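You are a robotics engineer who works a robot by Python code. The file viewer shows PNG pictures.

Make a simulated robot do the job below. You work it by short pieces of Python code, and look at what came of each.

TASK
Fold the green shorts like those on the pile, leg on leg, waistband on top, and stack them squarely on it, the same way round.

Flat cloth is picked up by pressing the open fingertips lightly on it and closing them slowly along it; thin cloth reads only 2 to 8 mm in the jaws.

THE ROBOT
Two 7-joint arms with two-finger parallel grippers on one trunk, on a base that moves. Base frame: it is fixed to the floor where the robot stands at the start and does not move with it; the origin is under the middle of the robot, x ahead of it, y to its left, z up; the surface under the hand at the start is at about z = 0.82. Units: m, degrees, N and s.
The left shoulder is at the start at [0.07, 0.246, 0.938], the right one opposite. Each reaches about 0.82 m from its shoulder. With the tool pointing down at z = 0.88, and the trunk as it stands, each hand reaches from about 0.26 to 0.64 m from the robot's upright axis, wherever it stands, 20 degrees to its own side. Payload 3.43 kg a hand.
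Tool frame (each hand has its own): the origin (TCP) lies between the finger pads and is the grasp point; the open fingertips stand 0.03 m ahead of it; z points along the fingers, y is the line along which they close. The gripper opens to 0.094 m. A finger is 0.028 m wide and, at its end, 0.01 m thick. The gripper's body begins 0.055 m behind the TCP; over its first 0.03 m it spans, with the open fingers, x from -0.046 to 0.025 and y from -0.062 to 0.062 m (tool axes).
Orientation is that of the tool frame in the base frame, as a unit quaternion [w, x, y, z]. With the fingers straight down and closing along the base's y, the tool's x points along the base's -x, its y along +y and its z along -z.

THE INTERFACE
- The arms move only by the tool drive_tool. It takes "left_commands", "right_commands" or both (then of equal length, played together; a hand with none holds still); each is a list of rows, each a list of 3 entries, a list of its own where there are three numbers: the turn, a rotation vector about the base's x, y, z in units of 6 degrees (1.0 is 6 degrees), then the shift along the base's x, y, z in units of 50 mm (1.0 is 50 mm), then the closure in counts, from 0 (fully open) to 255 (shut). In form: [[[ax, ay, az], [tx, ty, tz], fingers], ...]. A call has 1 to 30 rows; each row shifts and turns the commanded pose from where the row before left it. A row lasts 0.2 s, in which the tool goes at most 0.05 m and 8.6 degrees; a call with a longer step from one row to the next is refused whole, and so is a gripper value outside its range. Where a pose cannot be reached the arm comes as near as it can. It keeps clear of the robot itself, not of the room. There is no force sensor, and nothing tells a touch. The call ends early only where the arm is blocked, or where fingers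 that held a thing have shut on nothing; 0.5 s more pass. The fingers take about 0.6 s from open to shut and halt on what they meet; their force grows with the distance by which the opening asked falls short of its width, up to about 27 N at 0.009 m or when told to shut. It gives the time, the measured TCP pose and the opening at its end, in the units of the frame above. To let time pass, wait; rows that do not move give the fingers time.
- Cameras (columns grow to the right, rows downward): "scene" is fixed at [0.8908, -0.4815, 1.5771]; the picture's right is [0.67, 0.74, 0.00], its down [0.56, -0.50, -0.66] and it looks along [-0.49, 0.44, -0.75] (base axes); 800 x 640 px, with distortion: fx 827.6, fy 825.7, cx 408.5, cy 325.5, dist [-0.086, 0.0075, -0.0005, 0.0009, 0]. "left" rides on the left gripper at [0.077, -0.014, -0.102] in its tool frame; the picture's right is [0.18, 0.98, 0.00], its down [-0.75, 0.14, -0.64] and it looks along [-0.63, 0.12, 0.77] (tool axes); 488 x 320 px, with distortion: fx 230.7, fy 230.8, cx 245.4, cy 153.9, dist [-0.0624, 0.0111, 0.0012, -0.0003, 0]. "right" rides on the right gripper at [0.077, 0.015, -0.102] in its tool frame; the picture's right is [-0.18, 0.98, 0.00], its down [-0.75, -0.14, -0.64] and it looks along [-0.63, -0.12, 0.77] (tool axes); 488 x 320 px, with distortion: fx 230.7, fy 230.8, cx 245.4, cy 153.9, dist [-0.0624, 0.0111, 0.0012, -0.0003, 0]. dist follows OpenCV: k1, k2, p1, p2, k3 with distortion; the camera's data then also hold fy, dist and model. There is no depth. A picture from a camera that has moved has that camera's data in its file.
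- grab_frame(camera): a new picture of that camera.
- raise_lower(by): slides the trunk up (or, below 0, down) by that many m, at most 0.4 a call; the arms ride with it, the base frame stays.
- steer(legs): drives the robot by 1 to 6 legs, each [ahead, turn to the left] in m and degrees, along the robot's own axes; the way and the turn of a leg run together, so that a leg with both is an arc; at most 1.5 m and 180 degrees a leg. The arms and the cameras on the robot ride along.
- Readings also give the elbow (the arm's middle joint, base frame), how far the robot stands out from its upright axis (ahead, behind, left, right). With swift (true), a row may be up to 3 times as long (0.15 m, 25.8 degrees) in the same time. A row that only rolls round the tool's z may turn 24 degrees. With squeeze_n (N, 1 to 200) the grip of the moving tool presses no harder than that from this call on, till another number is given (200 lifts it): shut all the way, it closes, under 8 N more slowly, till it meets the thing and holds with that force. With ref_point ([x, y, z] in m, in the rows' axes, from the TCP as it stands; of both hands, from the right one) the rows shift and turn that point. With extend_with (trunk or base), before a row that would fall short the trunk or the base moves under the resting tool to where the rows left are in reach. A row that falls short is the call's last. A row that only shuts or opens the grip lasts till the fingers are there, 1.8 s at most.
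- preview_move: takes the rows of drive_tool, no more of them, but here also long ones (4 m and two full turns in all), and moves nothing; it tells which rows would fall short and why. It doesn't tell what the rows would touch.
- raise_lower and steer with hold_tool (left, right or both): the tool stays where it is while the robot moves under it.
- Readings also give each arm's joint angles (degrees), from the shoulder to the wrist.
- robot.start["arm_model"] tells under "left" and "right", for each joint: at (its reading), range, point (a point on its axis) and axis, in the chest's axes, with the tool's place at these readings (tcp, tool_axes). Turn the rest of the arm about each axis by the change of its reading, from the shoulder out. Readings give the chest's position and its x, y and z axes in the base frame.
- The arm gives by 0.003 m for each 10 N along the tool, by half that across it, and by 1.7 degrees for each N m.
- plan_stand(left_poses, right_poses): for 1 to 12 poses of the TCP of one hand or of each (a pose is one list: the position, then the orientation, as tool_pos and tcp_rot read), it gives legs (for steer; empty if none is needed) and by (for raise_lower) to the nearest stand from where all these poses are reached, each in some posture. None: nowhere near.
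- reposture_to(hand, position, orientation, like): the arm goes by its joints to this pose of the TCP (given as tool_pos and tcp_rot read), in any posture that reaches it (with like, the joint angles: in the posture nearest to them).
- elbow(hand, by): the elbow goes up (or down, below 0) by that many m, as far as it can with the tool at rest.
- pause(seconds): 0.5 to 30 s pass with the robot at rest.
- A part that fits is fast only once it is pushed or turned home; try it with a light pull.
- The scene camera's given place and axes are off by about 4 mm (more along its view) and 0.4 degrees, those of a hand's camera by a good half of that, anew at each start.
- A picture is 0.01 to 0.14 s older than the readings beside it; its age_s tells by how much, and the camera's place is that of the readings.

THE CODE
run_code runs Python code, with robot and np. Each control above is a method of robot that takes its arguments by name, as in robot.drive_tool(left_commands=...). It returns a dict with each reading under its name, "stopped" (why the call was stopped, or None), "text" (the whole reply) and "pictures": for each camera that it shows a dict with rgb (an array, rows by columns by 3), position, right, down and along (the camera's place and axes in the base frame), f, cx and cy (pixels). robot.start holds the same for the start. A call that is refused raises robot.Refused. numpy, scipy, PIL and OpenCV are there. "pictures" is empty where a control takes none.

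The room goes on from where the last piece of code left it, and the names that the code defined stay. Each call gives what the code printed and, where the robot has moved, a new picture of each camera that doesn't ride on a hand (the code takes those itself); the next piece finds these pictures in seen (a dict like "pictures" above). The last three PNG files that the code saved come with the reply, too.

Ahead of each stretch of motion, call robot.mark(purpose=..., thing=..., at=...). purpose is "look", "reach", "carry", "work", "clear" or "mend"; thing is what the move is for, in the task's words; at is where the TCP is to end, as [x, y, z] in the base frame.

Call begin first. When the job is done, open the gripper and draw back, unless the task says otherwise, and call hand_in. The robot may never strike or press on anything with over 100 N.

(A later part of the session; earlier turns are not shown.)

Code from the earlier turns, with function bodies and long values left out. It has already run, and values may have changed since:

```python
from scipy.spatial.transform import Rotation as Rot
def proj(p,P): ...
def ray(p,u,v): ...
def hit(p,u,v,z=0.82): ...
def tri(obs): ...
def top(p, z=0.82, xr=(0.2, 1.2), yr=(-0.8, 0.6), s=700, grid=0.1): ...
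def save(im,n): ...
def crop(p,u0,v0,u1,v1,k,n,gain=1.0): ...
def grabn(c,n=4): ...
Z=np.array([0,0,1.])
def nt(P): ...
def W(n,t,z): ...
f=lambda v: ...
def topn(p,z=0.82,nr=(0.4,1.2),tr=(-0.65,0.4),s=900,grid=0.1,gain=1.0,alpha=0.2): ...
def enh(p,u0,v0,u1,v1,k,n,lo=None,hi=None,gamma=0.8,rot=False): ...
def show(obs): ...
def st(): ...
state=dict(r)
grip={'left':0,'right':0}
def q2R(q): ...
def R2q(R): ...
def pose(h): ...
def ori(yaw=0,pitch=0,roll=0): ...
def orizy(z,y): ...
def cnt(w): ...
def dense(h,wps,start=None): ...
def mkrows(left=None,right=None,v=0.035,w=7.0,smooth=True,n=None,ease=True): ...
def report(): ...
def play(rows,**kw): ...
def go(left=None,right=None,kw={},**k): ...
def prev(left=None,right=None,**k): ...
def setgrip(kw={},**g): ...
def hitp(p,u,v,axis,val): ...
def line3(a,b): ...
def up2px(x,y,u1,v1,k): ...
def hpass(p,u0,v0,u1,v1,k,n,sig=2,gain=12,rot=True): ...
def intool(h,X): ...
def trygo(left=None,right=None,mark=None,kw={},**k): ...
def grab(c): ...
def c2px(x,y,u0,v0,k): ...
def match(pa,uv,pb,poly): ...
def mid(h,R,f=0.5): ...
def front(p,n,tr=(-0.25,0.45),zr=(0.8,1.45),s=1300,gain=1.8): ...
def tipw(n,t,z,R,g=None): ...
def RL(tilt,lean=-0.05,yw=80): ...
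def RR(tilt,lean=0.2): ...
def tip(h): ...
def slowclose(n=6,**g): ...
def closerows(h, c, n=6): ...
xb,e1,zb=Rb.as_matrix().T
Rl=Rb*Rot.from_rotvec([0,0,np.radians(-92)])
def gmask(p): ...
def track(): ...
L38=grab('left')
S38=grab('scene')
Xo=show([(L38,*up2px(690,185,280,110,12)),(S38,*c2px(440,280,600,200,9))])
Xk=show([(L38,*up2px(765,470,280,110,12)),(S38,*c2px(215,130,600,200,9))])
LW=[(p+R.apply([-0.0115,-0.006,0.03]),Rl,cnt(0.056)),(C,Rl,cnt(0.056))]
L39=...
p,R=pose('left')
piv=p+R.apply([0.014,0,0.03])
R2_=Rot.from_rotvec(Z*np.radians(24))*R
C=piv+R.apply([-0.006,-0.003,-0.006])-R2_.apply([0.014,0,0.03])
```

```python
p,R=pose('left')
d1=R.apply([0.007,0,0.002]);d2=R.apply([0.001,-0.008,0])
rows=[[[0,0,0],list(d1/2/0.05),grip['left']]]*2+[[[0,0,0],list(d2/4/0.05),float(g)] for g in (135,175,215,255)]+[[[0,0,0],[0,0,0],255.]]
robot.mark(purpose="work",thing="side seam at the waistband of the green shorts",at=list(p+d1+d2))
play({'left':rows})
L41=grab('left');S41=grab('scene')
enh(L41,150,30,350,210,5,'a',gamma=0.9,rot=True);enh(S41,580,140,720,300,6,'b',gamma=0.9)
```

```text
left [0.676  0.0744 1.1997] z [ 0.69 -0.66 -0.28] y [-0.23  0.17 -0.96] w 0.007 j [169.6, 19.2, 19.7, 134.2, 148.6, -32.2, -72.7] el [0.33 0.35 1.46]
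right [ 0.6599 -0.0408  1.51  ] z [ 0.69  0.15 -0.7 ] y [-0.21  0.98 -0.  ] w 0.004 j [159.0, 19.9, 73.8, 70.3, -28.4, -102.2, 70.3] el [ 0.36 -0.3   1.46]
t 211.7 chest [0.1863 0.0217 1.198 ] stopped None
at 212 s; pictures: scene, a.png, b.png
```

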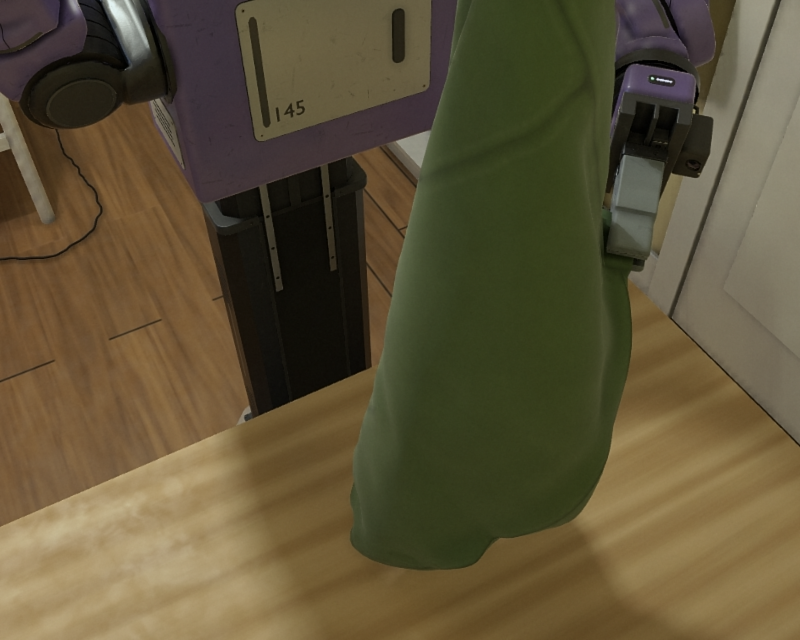

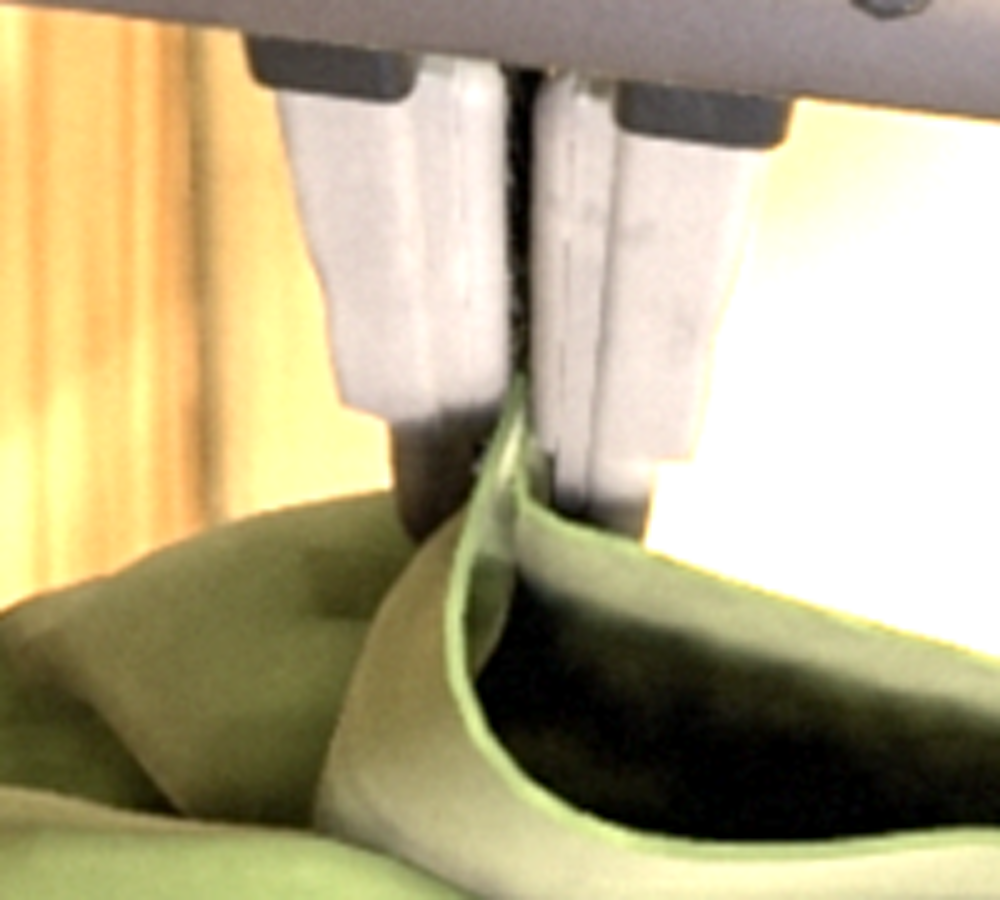

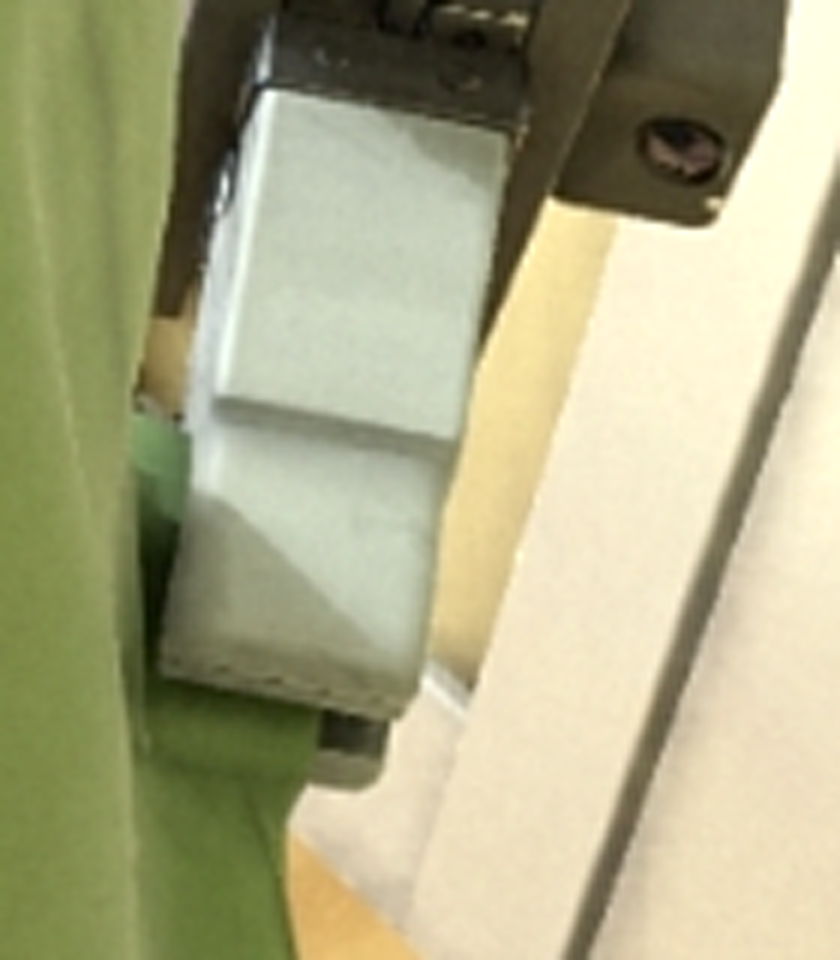

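```python
def orr(y,p,r): return ori(y,p)*Rot.from_rotvec([0,0,np.radians(r)])
LW=[tipw(0.74,0.10,1.31,orr(-30,70,-85)),tipw(0.78,0.12,1.42,orr(0,65,-55)),tipw(0.79,0.12,1.49,orr(40,58,-5))]
RW=[tipw(0.63,-0.08,1.43,ori(22,45)),tipw(0.63,-0.07,1.32,ori(35,45)),tipw(0.70,0.0,1.22,ori(50,50))]
if trygo(LW,RW,("work","green shorts",LW[-1][0]),v=0.025,w=6):
    L42=grab('left');R42=grab('right')
    save(np.vstack([enh(L42,0,0,488,230,2,None,gamma=0.8,rot=True),enh(R42,0,0,488,230,2,None,gamma=0.8,rot=True)]),'c')
```

```text
NOT MOVED: left hand would fall short: row 3, 4, 5, 6, 7, 8, 9, 10, 11, 12, 13, 14, 15, 16, 17, 18, 19, 20 (row 3: joint 1, 5 at its end (1 is at the shoulder); short by 0.025 m and 3.0 degrees; no clear posture reaches the last pose from here; it does with the base 0.2 m ahead and 0.0 to the left; it does with the tool turned by [-13.0, -9.0, -25.0] degrees about the base axes; with extend_with the robot looks for a place from which the rows are in reach)
at 213 s; pictures: scene
```

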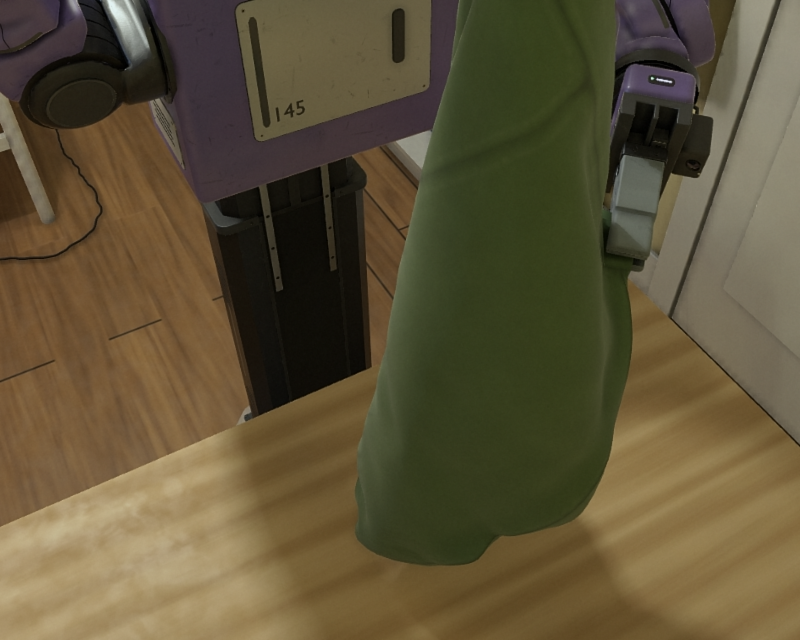

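```python
LW=[tipw(0.73,0.10,1.29,orr(-58,52,-88)),tipw(0.76,0.12,1.40,orr(-40,42,-75)),tipw(0.78,0.12,1.47,orr(-5,48,-45)),tipw(0.78,0.11,1.49,orr(32,55,-12))]
RW=[tipw(0.64,-0.08,1.45,ori(20,45)),tipw(0.63,-0.09,1.36,ori(30,45)),tipw(0.65,-0.06,1.29,ori(42,48)),tipw(0.69,-0.01,1.22,ori(52,52))]
prev(LW,None,v=0.025,w=6);prev(None,RW,v=0.025,w=6);prev(LW,RW,v=0.025,w=6)
```

```text
21 left hand would fall short: row 20 (row 20: the arm would meet the other arm; short by 0.003 m and 3.0 degrees; no clear posture reaches the last pose from here; it does with the base 0.2 m ahead and 0.0 to the left; it does with the tool turned by [-7.0, -6.0, -12.0] degrees about the base axes; with extend_with the robot looks for a place from which the rows are in reach)
15 every row is in reach
21 every row is in reach
at 213 s; pictures: scene
```

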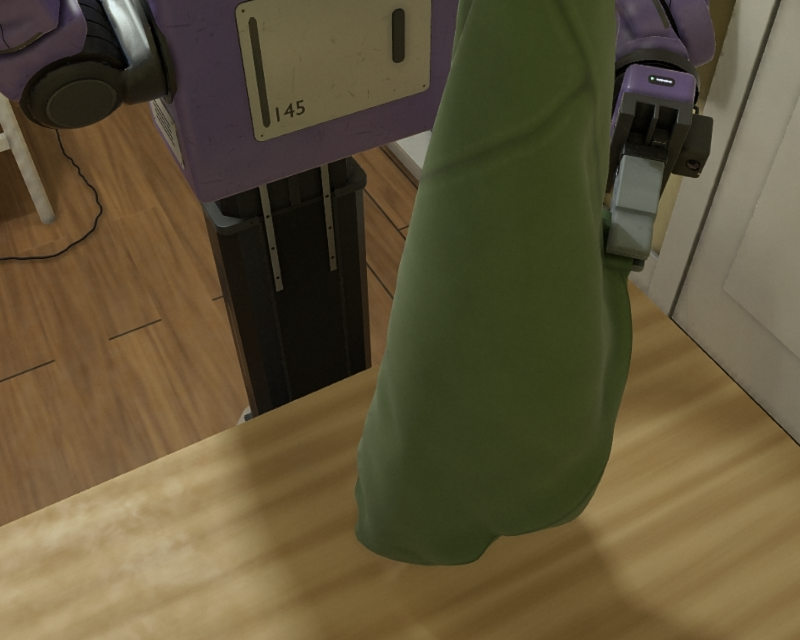

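```python
if trygo(LW,RW,("work","green shorts",LW[-1][0]),v=0.025,w=6):
    L42=grab('left');R42=grab('right')
    save(np.vstack([enh(L42,0,0,488,230,2,None,gamma=0.8,rot=True),enh(R42,0,0,488,230,2,None,gamma=0.8,rot=True)]),'c')
```

```text
left [0.7596 0.0967 1.5068] z [ 0.7   0.44 -0.57] y [-0.62  0.77 -0.17] w 0.0067 j [155.2, -14.4, 34.9, 34.8, 92.5, 107.9, -146.9] el [0.39 0.18 1.44]
right [ 0.6756 -0.029   1.2388] z [ 0.49  0.62 -0.61] y [-0.78  0.62  0.01] w 0.0039 j [122.6, 52.9, 82.7, 118.7, -64.7, -54.8, 34.4] el [ 0.42 -0.44  1.3 ]
t 217.7 chest [0.1866 0.0213 1.1976] stopped None
at 218 s; pictures: scene, c.png
```

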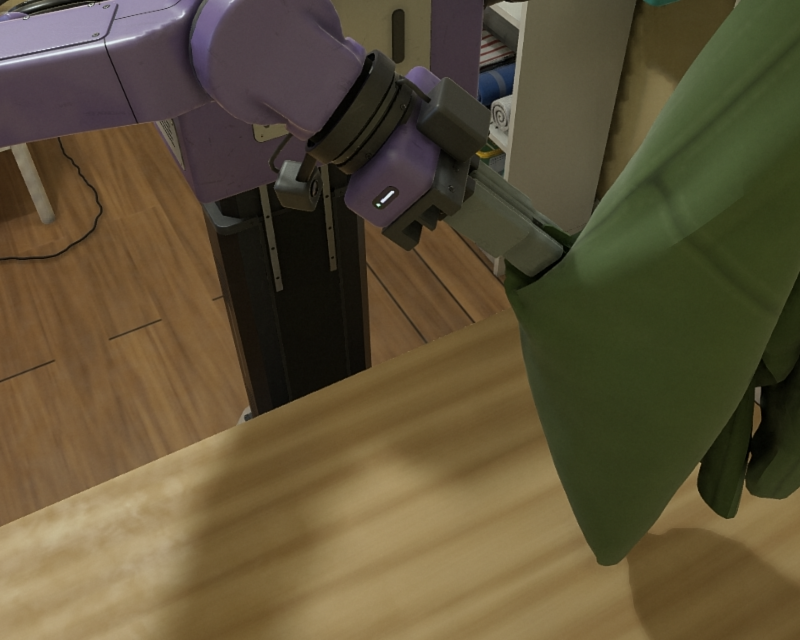

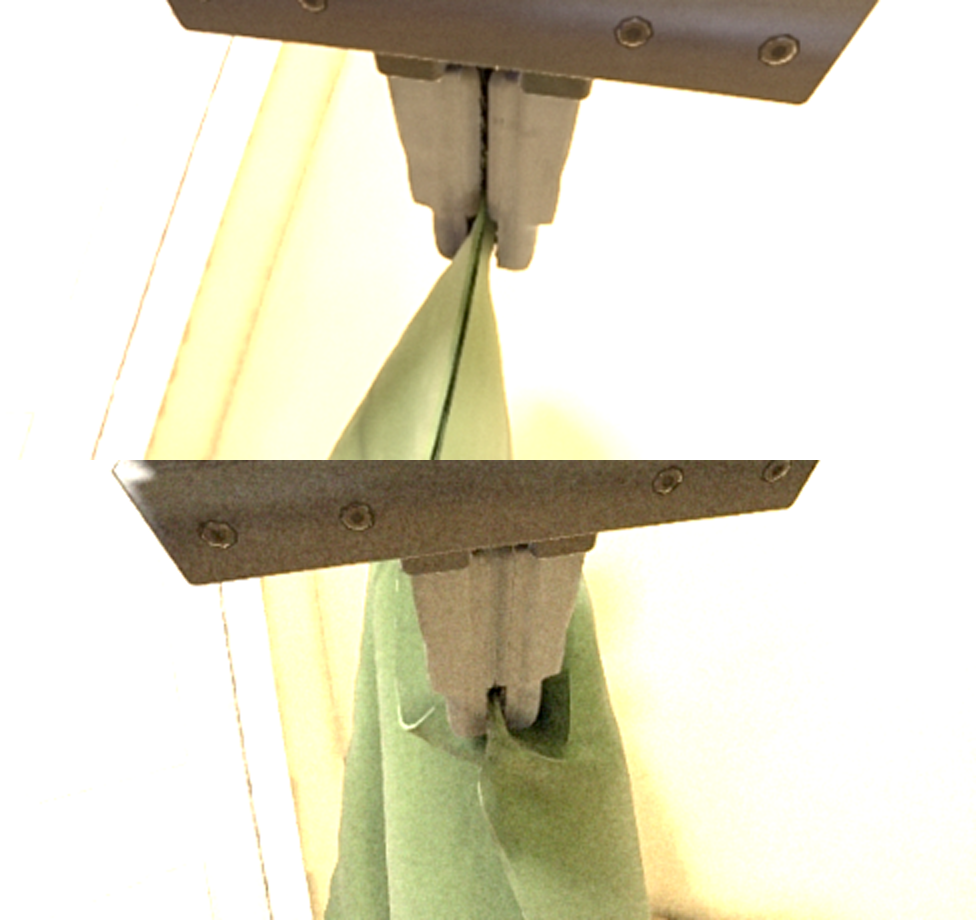

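```python
robot.mark(purpose="clear",thing="green shorts",at=list(W(0.64,-0.09,1.2)))
setgrip(right=cnt(0.03))
p,R=pose('right')
RW=[(p-0.04*R.as_matrix()[:,2],R,cnt(0.04)),(W(0.645,-0.095,1.20),ori(55,70),cnt(0.064))]
if trygo(None,RW,None,v=0.025,w=6):
    state.update(robot.pause(seconds=2.5))
    R43=grab('right');S43=grab('scene');enh(R43,0,0,488,230,2.5,'b',gamma=0.8,rot=True)
```

```text
left [0.7593 0.0972 1.5069] z [ 0.7   0.44 -0.57] y [-0.62  0.77 -0.17] w 0.0067 j [155.2, -14.4, 34.9, 34.8, 92.5, 107.9, -146.9] el [0.39 0.18 1.44]
right [ 0.6758 -0.0285  1.2386] z [ 0.49  0.62 -0.61] y [-0.78  0.62  0.01] w 0.0299 j [122.5, 52.9, 82.8, 118.6, -64.7, -54.8, 34.4] el [ 0.43 -0.44  1.3 ]
t 218.4 chest [0.1863 0.0217 1.1976] stopped None
left [0.7593 0.0974 1.5068] z [ 0.7   0.44 -0.57] y [-0.62  0.77 -0.17] w 0.0067 j [155.2, -14.4, 34.9, 34.9, 92.5, 107.9, -146.9] el [0.39 0.18 1.44]
right [ 0.6448 -0.0951  1.2001] z [ 0.54  0.77 -0.34] y [-0.82  0.57 -0.  ] w 0.0639 j [112.6, 78.8, 80.5, 135.5, -74.6, -30.1, 11.9] el [ 0.34 -0.5   1.23]
t 220.4 chest [0.1863 0.0217 1.1976] stopped None
at 223 s; pictures: scene, b.png
```

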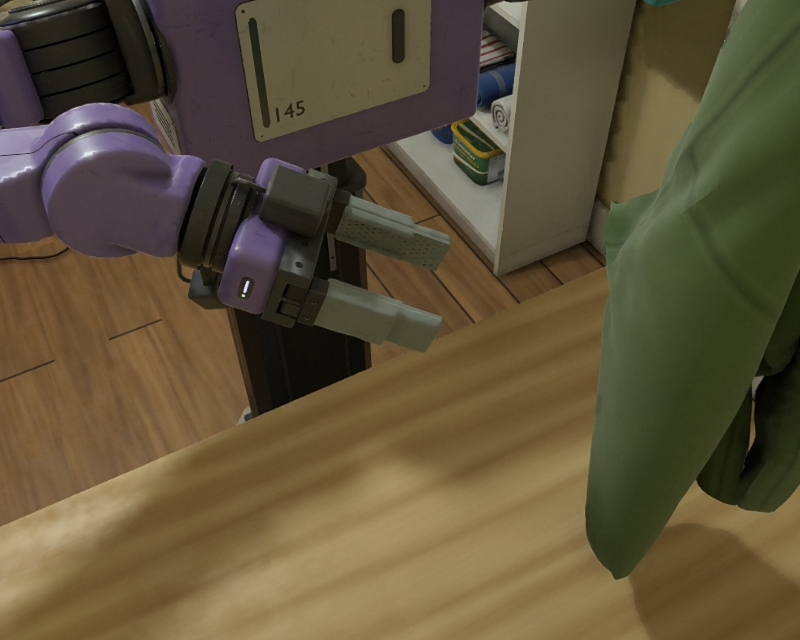

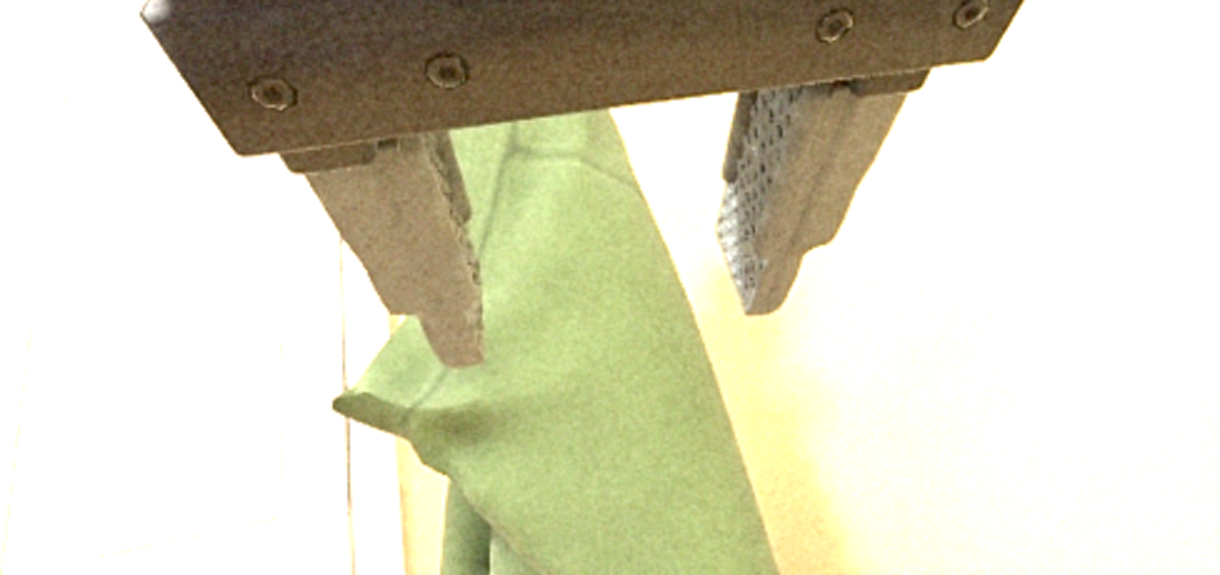

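```python
for i in range(3):
    state.update(robot.pause(seconds=1.0));S=grab('scene');m=gmask(S)[150:420,450:800];ys,xs=np.nonzero(m);print(450+xs.min(),150+ys[xs.argmin()])
R43=grab('right');S43=grab('scene');enh(R43,0,0,488,230,2.5,'b',gamma=0.8,rot=True);enh(S43,540,120,760,340,4,'a',gamma=0.9)
```

```text
454 150
454 150
454 150
at 230 s; pictures: scene, b.png, a.png
```

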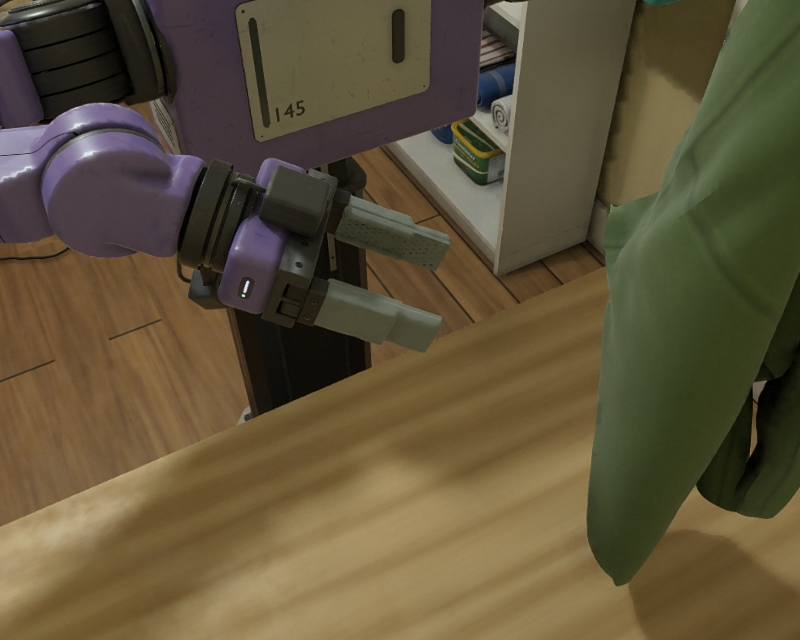

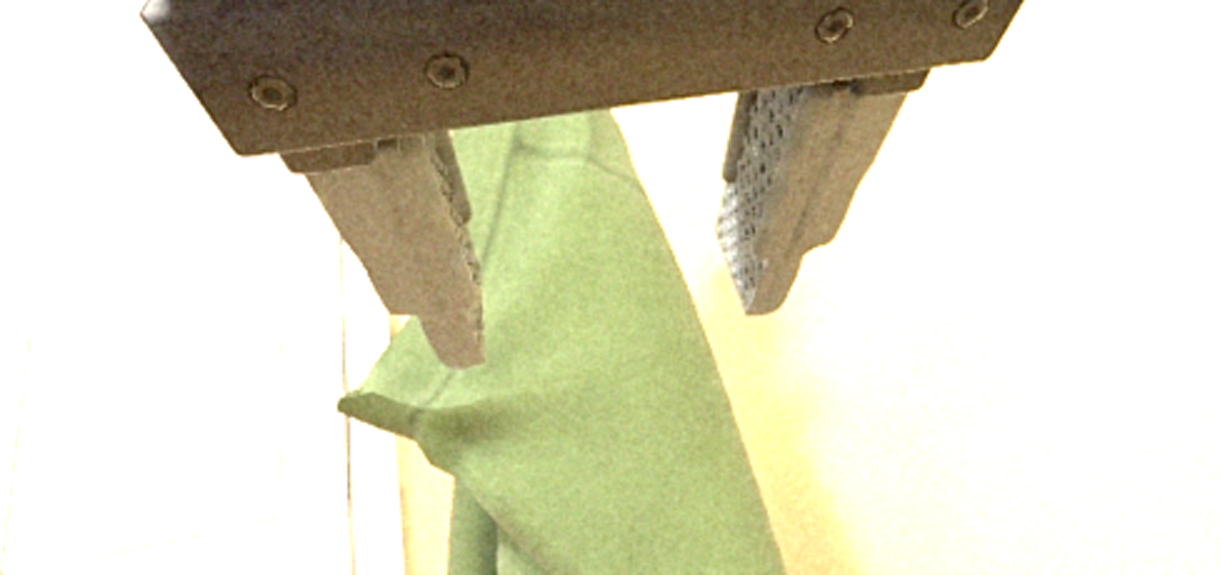

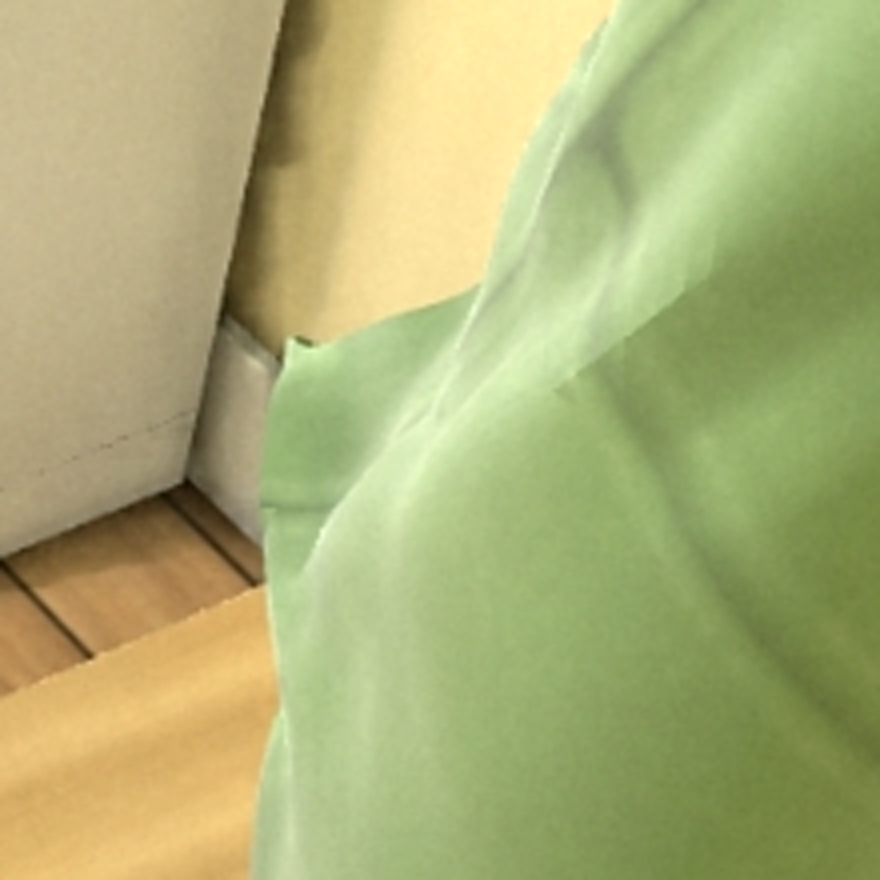

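```python
Xc=show([(R43,*up2px(340,405,488,230,2.5)),(S43,*c2px(290,342,540,120,4))])
Xj=show([(R43,*up2px(420,418,488,230,2.5)),(S43,*c2px(268,505,540,120,4))])
Xm=show([(R43,*up2px(517,150,488,230,2.5)),(S43,*c2px(600,140,540,120,4))])
print(np.linalg.norm(Xj-Xm),np.linalg.norm(tip('left')-Xm),nt(tip('left')))
for n,t,y in [(0.77,0.19,70),(0.76,0.19,80),(0.75,0.2,90)]:
    LW=[tipw(n,t,1.465,orr(y,72,-5))];prev(LW,None,w=5)
```

```text
[0.6376 0.092  1.1759] [array([1. , 0.8]), array([0.3, 1.8])]
[0.6636 0.0686 1.1656] [array([1.4, 1.1]), array([0.2, 2.6])]
[0.7227 0.0544 1.2934] [array([0.3, 0.3]), array([0.2, 0.9])]
0.14153556333497327 0.21189599066705997 [0.78   0.1102 1.4896]
9 every row is in reach
11 left hand would fall short: row 6, 7, 8, 9, 10, 11 (row 6: the arm would meet the robot's body; short by 0.007 m and 5.0 degrees; no clear posture reaches the last pose from here; it does with the base 0.1 m ahead and 0.0 to the left; it does with the tool turned by [-1.0, -10.0, -28.0] degrees about the base axes; with extend_with the robot looks for a place from which the rows are in reach)
13 left hand would fall short: row 5, 6, 7, 8, 9, 10, 11, 12, 13 (row 5: the arm would meet the robot's body; short by 0.007 m and 5.0 degrees; no clear posture reaches the last pose from here; it does with the tool turned by [0.0, -10.0, -28.0] degrees about the base axes; with extend_with the robot looks for a place from which the rows are in reach)
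at 231 s; pictures: scene
```

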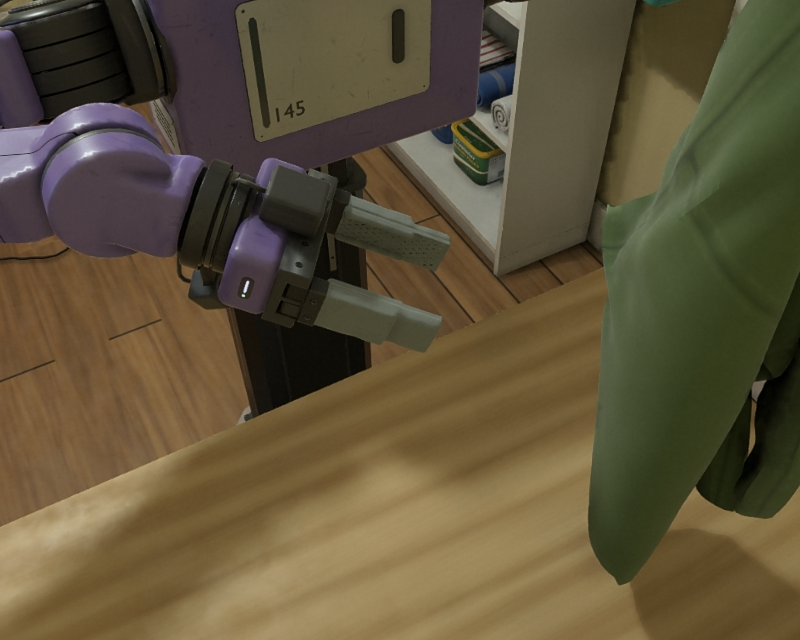

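```python
def zyaw(z,yw):
    b=np.radians(yw);z=np.array(z,float);z/=np.linalg.norm(z)
    ax=np.cross([0,0,-1],z);s=np.linalg.norm(ax);Rt=Rot.from_rotvec(W(*(ax/s*np.arccos(-z[2])))) if s>1e-9 else Rot.identity()
    return Rt*ori(yw,0)
for yw,n,t,z in [(110,0.76,0.12,1.47),(130,0.76,0.12,1.47),(130,0.78,0.10,1.46)]:
    R1_=zyaw((0.55,0.3,-0.78),yw)
    LW=[tipw(n,t,z,R1_)];prev(LW,None,w=5)
```

```text
15 every row is in reach
19 left hand would fall short: row 10, 11, 12, 13, 14, 15, 16, 17, 18 (row 10: the arm would meet the robot's body; short by 0.001 m and 5.0 degrees; another posture of the arm reaches the last pose; with extend_with the robot looks for a place from which the rows are in reach)
19 left hand would fall short: row 6, 7, 8, 9, 10, 11, 12, 13, 14, 15, 16, 17, 18 (row 6: the arm would meet the robot's body; short by 0.001 m and 5.0 degrees; the last pose is in reach with the trunk moved by 0.05 m; with extend_with the robot looks for a place from which the rows are in reach)
at 231 s; pictures: scene
```

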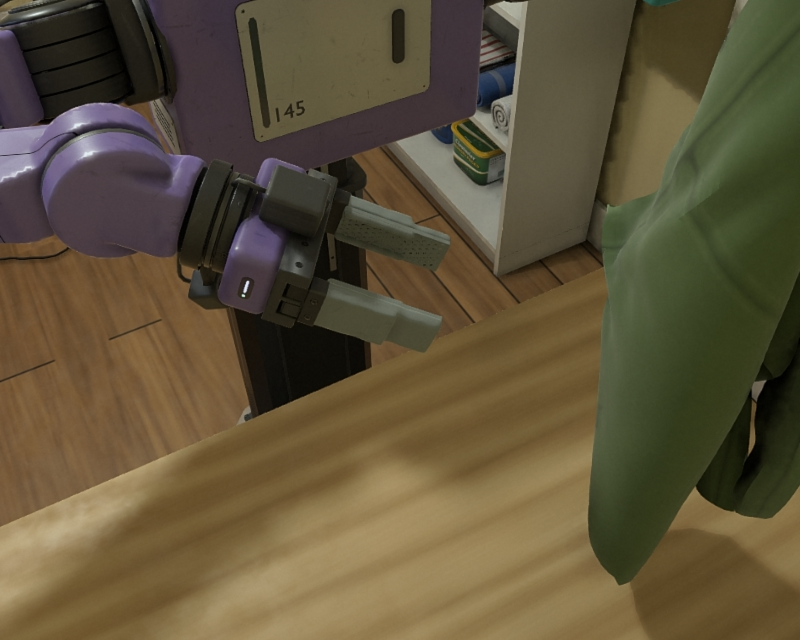

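```python
ok=False
for yw,t,zz in [(125,0.14,(0.55,0.2,-0.8)),(120,0.14,(0.58,0.2,-0.78)),(110,0.12,(0.55,0.3,-0.78))]:
    LW=[tipw(0.76,t,1.475,zyaw(zz,yw))]
    if trygo(LW,None,("work","green shorts",LW[-1][0]),w=4.5): ok=True;break
if ok:
    state.update(robot.pause(seconds=3))
    R44=grab('right');S44=grab('scene');enh(R44,0,0,488,230,2.5,'b',gamma=0.8,rot=True)
```

```text
left [0.7439 0.1342 1.4996] z [ 0.55  0.2  -0.81] y [-0.65 -0.51 -0.57] w 0.0067 j [148.1, -1.9, 61.0, 30.4, 71.1, 127.5, -77.4] el [0.42 0.23 1.44]
right [ 0.6451 -0.0952  1.1995] z [ 0.54  0.77 -0.34] y [-0.82  0.57 -0.  ] w 0.0639 j [112.3, 79.0, 80.2, 135.6, -75.1, -29.3, 11.6] el [ 0.33 -0.5   1.23]
t 235.3 chest [0.1864 0.0216 1.1988] stopped None
at 238 s; pictures: scene, b.png
```

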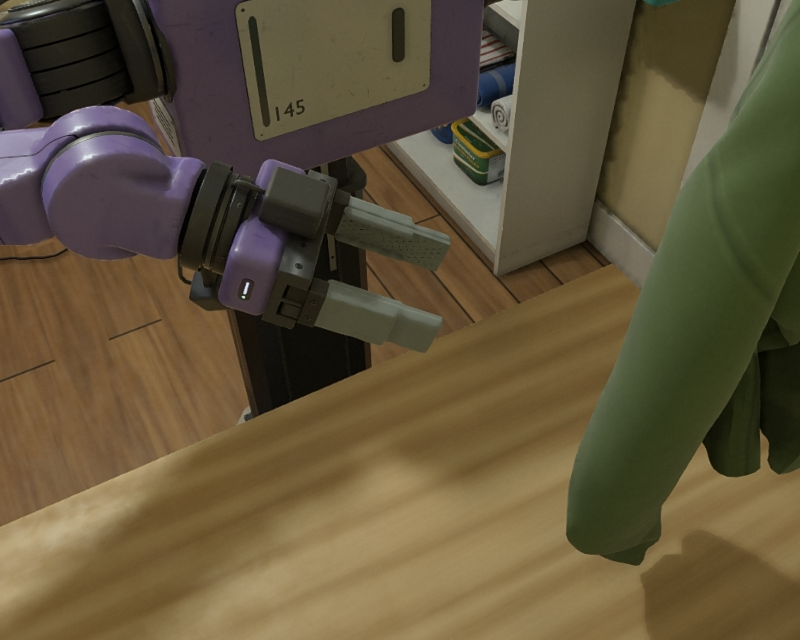

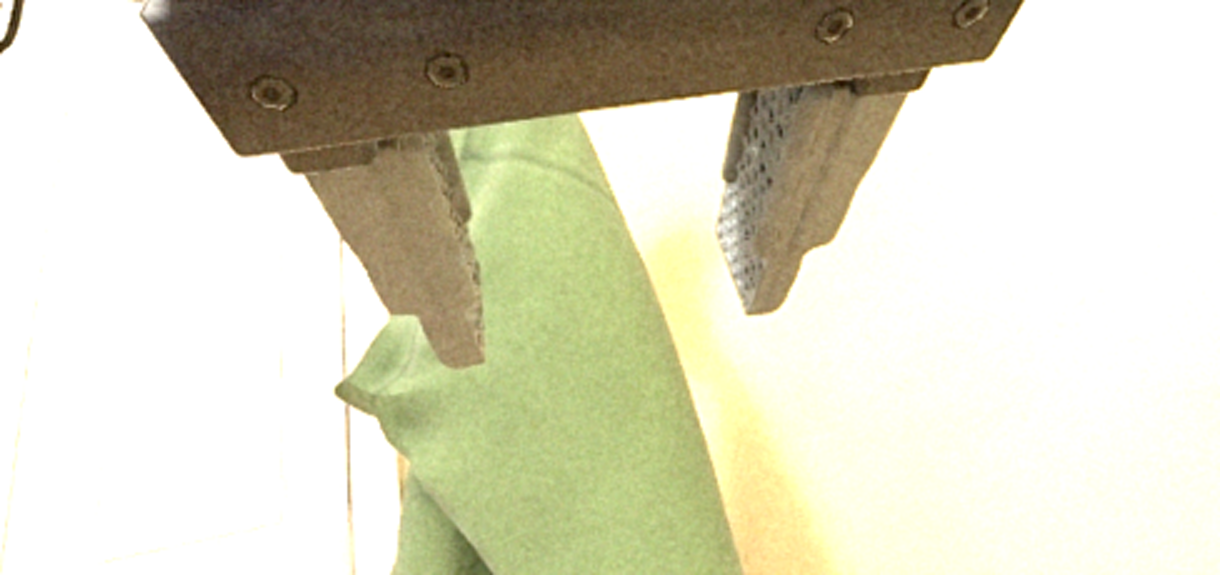

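```python
ok=False
for n,t,y,pt in [(0.68,0.30,108,72),(0.68,0.30,100,72),(0.68,0.30,92,72),(0.70,0.28,85,72)]:
    LW=[tipw(0.72,0.23,1.48,zyaw((0.4,0.6,-0.62),110)),tipw(n,t,1.475,orr(y,pt,0))]
    if trygo(LW,None,("work","green shorts",LW[-1][0]),w=4.5,v=0.02): ok=True;break
if ok:
    state.update(robot.pause(seconds=3))
    R45=grab('right');S45=grab('scene');enh(R45,0,0,488,230,2.5,'b',gamma=0.8,rot=True)
```

```text
NOT MOVED: left hand would fall short: row 16, 17, 18, 19, 20, 21, 22 (row 16: the arm would meet the robot's body; short by 0.004 m and 4.0 degrees; no clear posture reaches the last pose from here; it does with the base 0.6 m ahead and 0.0 to the left; it does with the tool turned by [1.0, -9.0, -29.0] degrees about the base axes; with extend_with the robot looks for a place from which the rows are in reach)
left [0.6847 0.2719 1.4839] z [-0.16  0.94 -0.31] y [-0.99 -0.17 -0.  ] w 0.0065 j [152.0, -16.7, 3.9, 44.6, 43.0, 162.7, -170.9] el [0.41 0.18 1.43]
right [ 0.6451 -0.0951  1.1996] z [ 0.54  0.77 -0.34] y [-0.82  0.58 -0.  ] w 0.0639 j [112.4, 78.9, 80.4, 135.5, -74.8, -29.5, 11.7] el [ 0.33 -0.5   1.23]
t 243.9 chest [0.1863 0.0216 1.1975] stopped None
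at 247 s; pictures: scene, b.png
```

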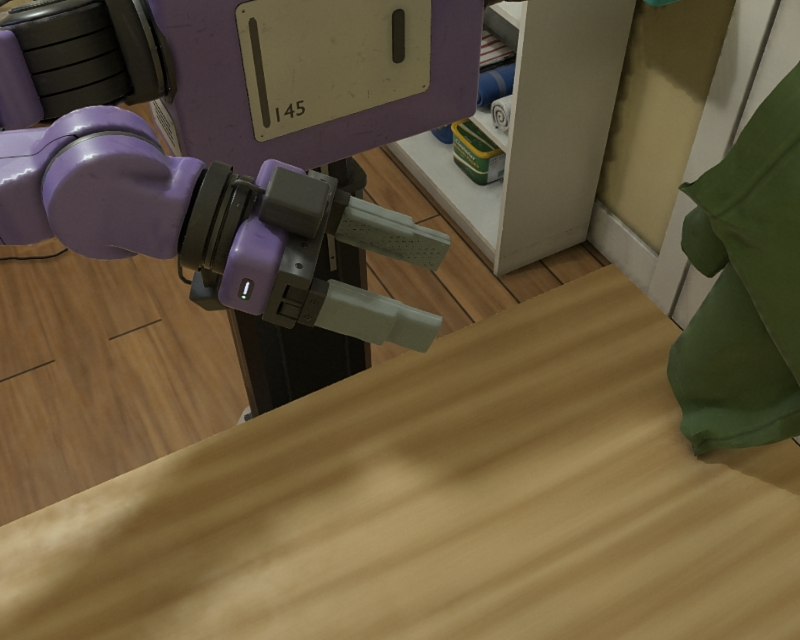

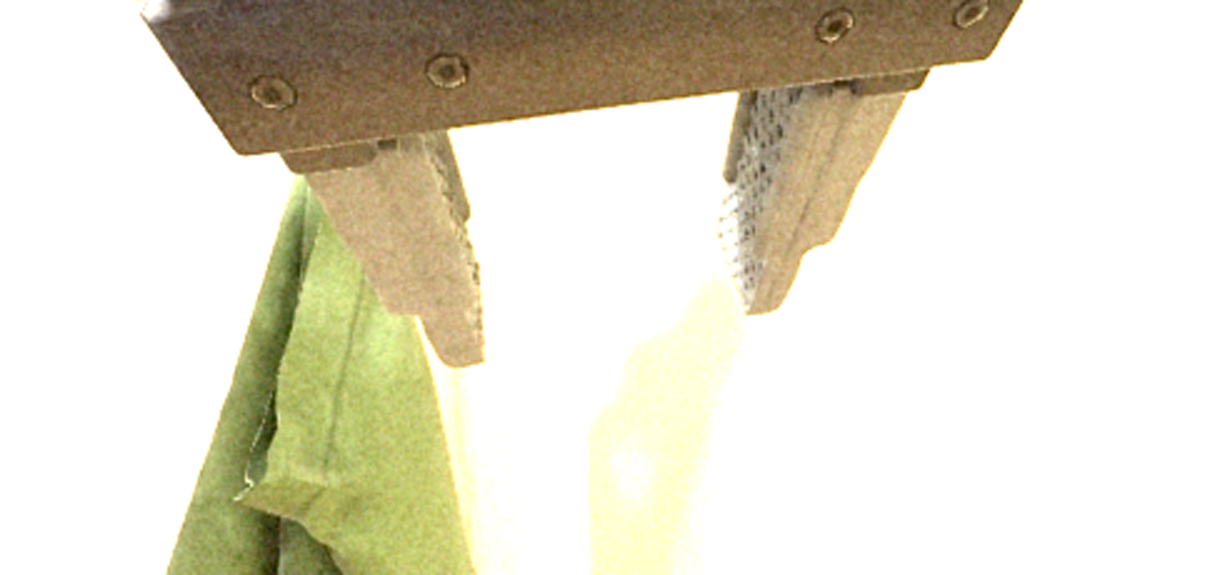

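```python
R45=grab('right');S45=grab('scene')
enh(S45,660,100,800,300,5,'a',gamma=0.9);enh(R45,340,0,420,110,9,'b',gamma=0.9,rot=True)
Xc=show([(R45,*up2px(236,498,488,230,2.5)),(S45,680,188)])
Xj=show([(R45,*up2px(325,485,488,230,2.5)),(S45,712,215)])
```

```text
[0.6127 0.1913 1.1394] [array([-0.9, -0.7]), array([-0.3, -1.7])]
[0.6546 0.1892 1.1393] [array([0.6, 0.5]), array([0.2, 1.3])]
at 248 s; pictures: a.png, b.png
```

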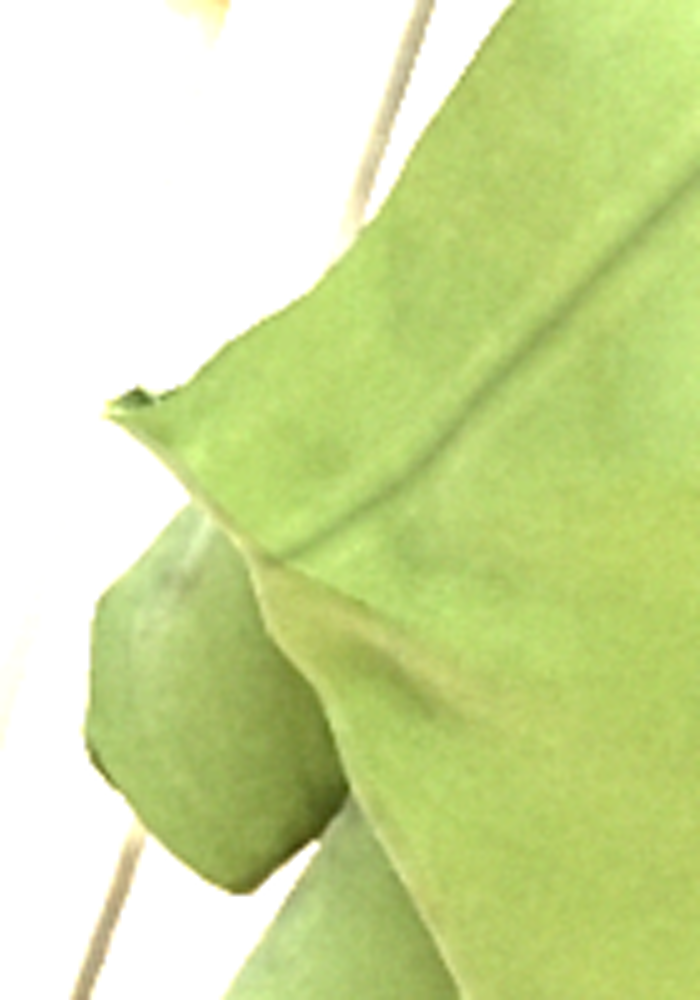

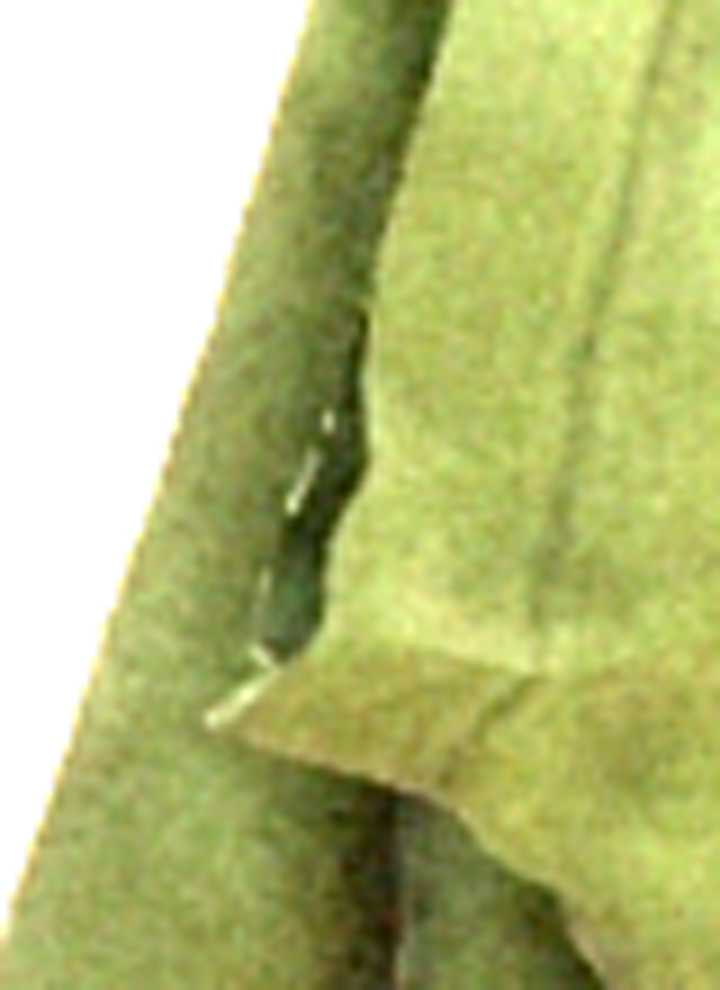

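```python
ok=False
for n,t,z,y,pt in [(0.545,0.145,1.205,28,60),(0.55,0.13,1.21,36,58),(0.56,0.12,1.21,42,58)]:
    RW=[(W(0.60,0.02,1.21),ori(45,62),cnt(0.05)),(W(n,t,z),ori(y,pt),cnt(0.045))]
    if trygo(None,RW,("reach","other side seam at the waistband of the green shorts",Xc),v=0.03): ok=True;break
if ok:
    state.update(robot.pause(seconds=1))
    R46=grabn('right',3);S46=grab('scene');enh(R46,0,0,488,230,2.5,'b',gamma=0.8,rot=True);enh(R46,180,0,320,170,6,'a',gamma=0.9,rot=True)
```

```text
left [0.6847 0.2725 1.4839] z [-0.16  0.94 -0.31] y [-0.99 -0.17 -0.  ] w 0.0065 j [152.0, -16.7, 3.8, 44.5, 43.0, 162.7, -171.0] el [0.41 0.18 1.43]
right [0.5447 0.1454 1.205 ] z [ 0.76  0.41 -0.5 ] y [-0.47  0.88 -0.  ] w 0.0439 j [133.2, 10.2, 85.9, 125.3, -90.9, -84.0, 125.9] el [ 0.47 -0.25  1.39]
t 251.1 chest [0.1863 0.0221 1.1972] stopped None
at 252 s; pictures: scene, b.png, a.png
```

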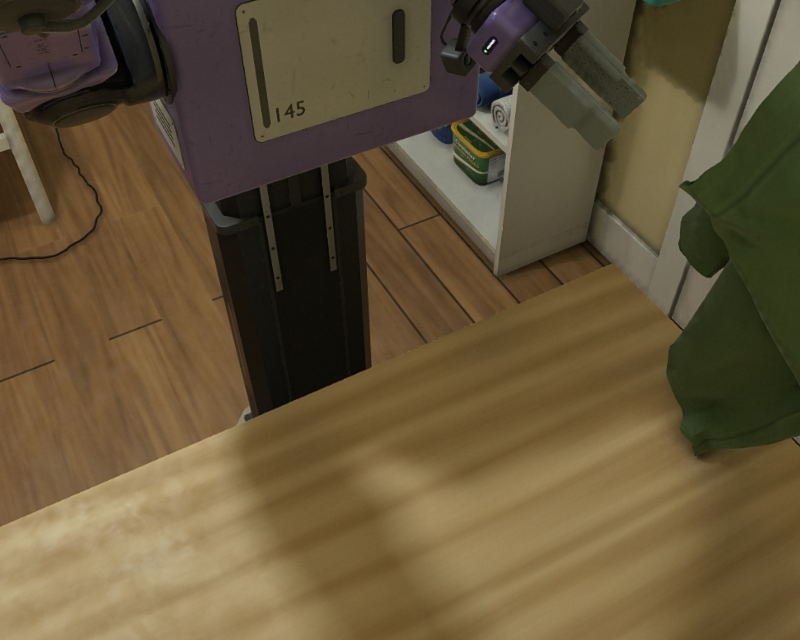

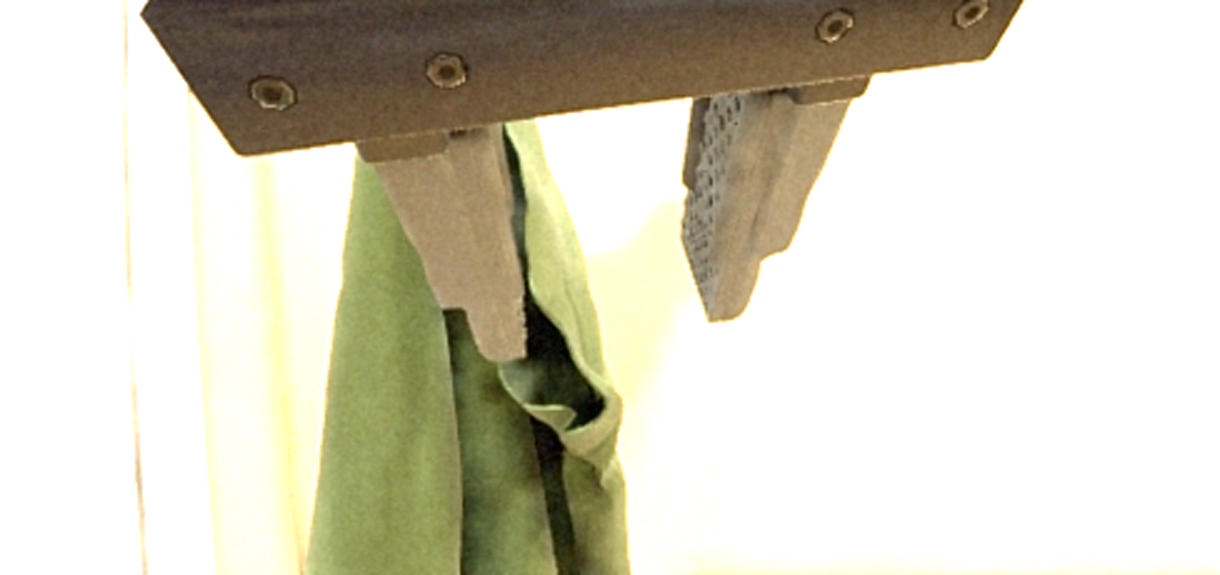

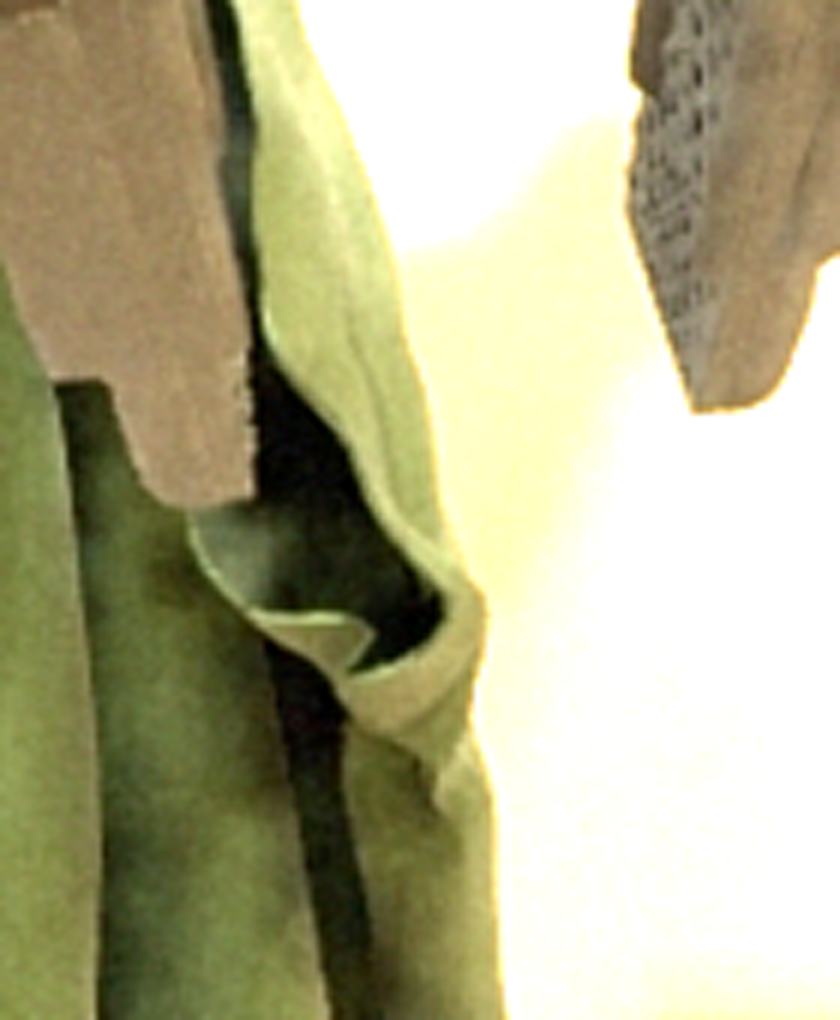

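```python
R46=grabn('right',8);S46=grabn('scene',3)
u46=lambda q:up2px(*q,320,170,6);u45=lambda q:up2px(*q,420,110,9)
X=show([(R46,*u46((350,678))),(S46,*c2px(103,408,660,100,5))]);print('G',intool('right',X))
X=show([(R46,*u46((350,678))),(R45,*u45((208,722)))]);print('G',intool('right',X))
back=[u45(q) for q in [(365,300),(330,420),(290,510),(265,580),(255,650),(275,665)]]
for q in [(190,515),(200,560),(250,610),(310,615),(372,628)]:
    c,X,_=match(R46,u46(q),R45,back);print('back',q,nt(X),intool('right',X),round(c,1))
fr=[c2px(*q,660,100,5) for q in [(515,0),(430,120),(380,215),(315,290),(240,335),(185,385),(150,405),(103,408)]]
for q in [(255,150),(268,330),(340,440),(385,530),(445,600),(420,650)]:
    c,X,_=match(R46,u46(q),S46,fr);print('front',q,nt(X),intool('right',X),round(c,1))
enh(R46,240,40,310,130,11,'a',gamma=0.6,rot=True)
```

```text
[0.6081 0.1963 1.141 ] [array([-0.9, -0.9]), array([ 0.8, -1.2])]
G [0.0152 0.0153 0.1013]
[0.6087 0.1974 1.1407] [array([-0.1, -1.1]), array([-0.2,  0.8])]
G [0.0149 0.0161 0.1023]
back (190, 515) [0.6227 0.23   1.1651] [-0.0201  0.0382  0.1141] 0.0
back (200, 560) [0.62   0.2274 1.1582] [-0.0123  0.0372  0.1144] 0.0
back (250, 610) [0.6176 0.2179 1.1503] [-0.0022  0.0299  0.1126] 0.0
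back (310, 615) [0.6159 0.2065 1.1493] [0.0022 0.0207 0.1072] 0.1
back (372, 628) [0.6165 0.1967 1.1466] [0.0065 0.0118 0.1051] 0.1
front (255, 150) [0.64   0.2184 1.2247] [-0.0765  0.0197  0.0927] 0.0
front (268, 330) [0.6337 0.2171 1.193 ] [-0.046   0.0216  0.1032] 0.1
front (340, 440) [0.6308 0.2049 1.1734] [-0.0249  0.0123  0.1058] 0.0
front (385, 530) [0.6248 0.1963 1.1594] [-0.0081  0.0075  0.1048] 0.0
front (445, 600) [0.6169 0.1846 1.15  ] [0.0063 0.0009 0.0987] 0.4
front (420, 650) [0.6132 0.1888 1.1448] [0.0115 0.0063 0.1002] 1.5
at 252 s; pictures: a.png
```

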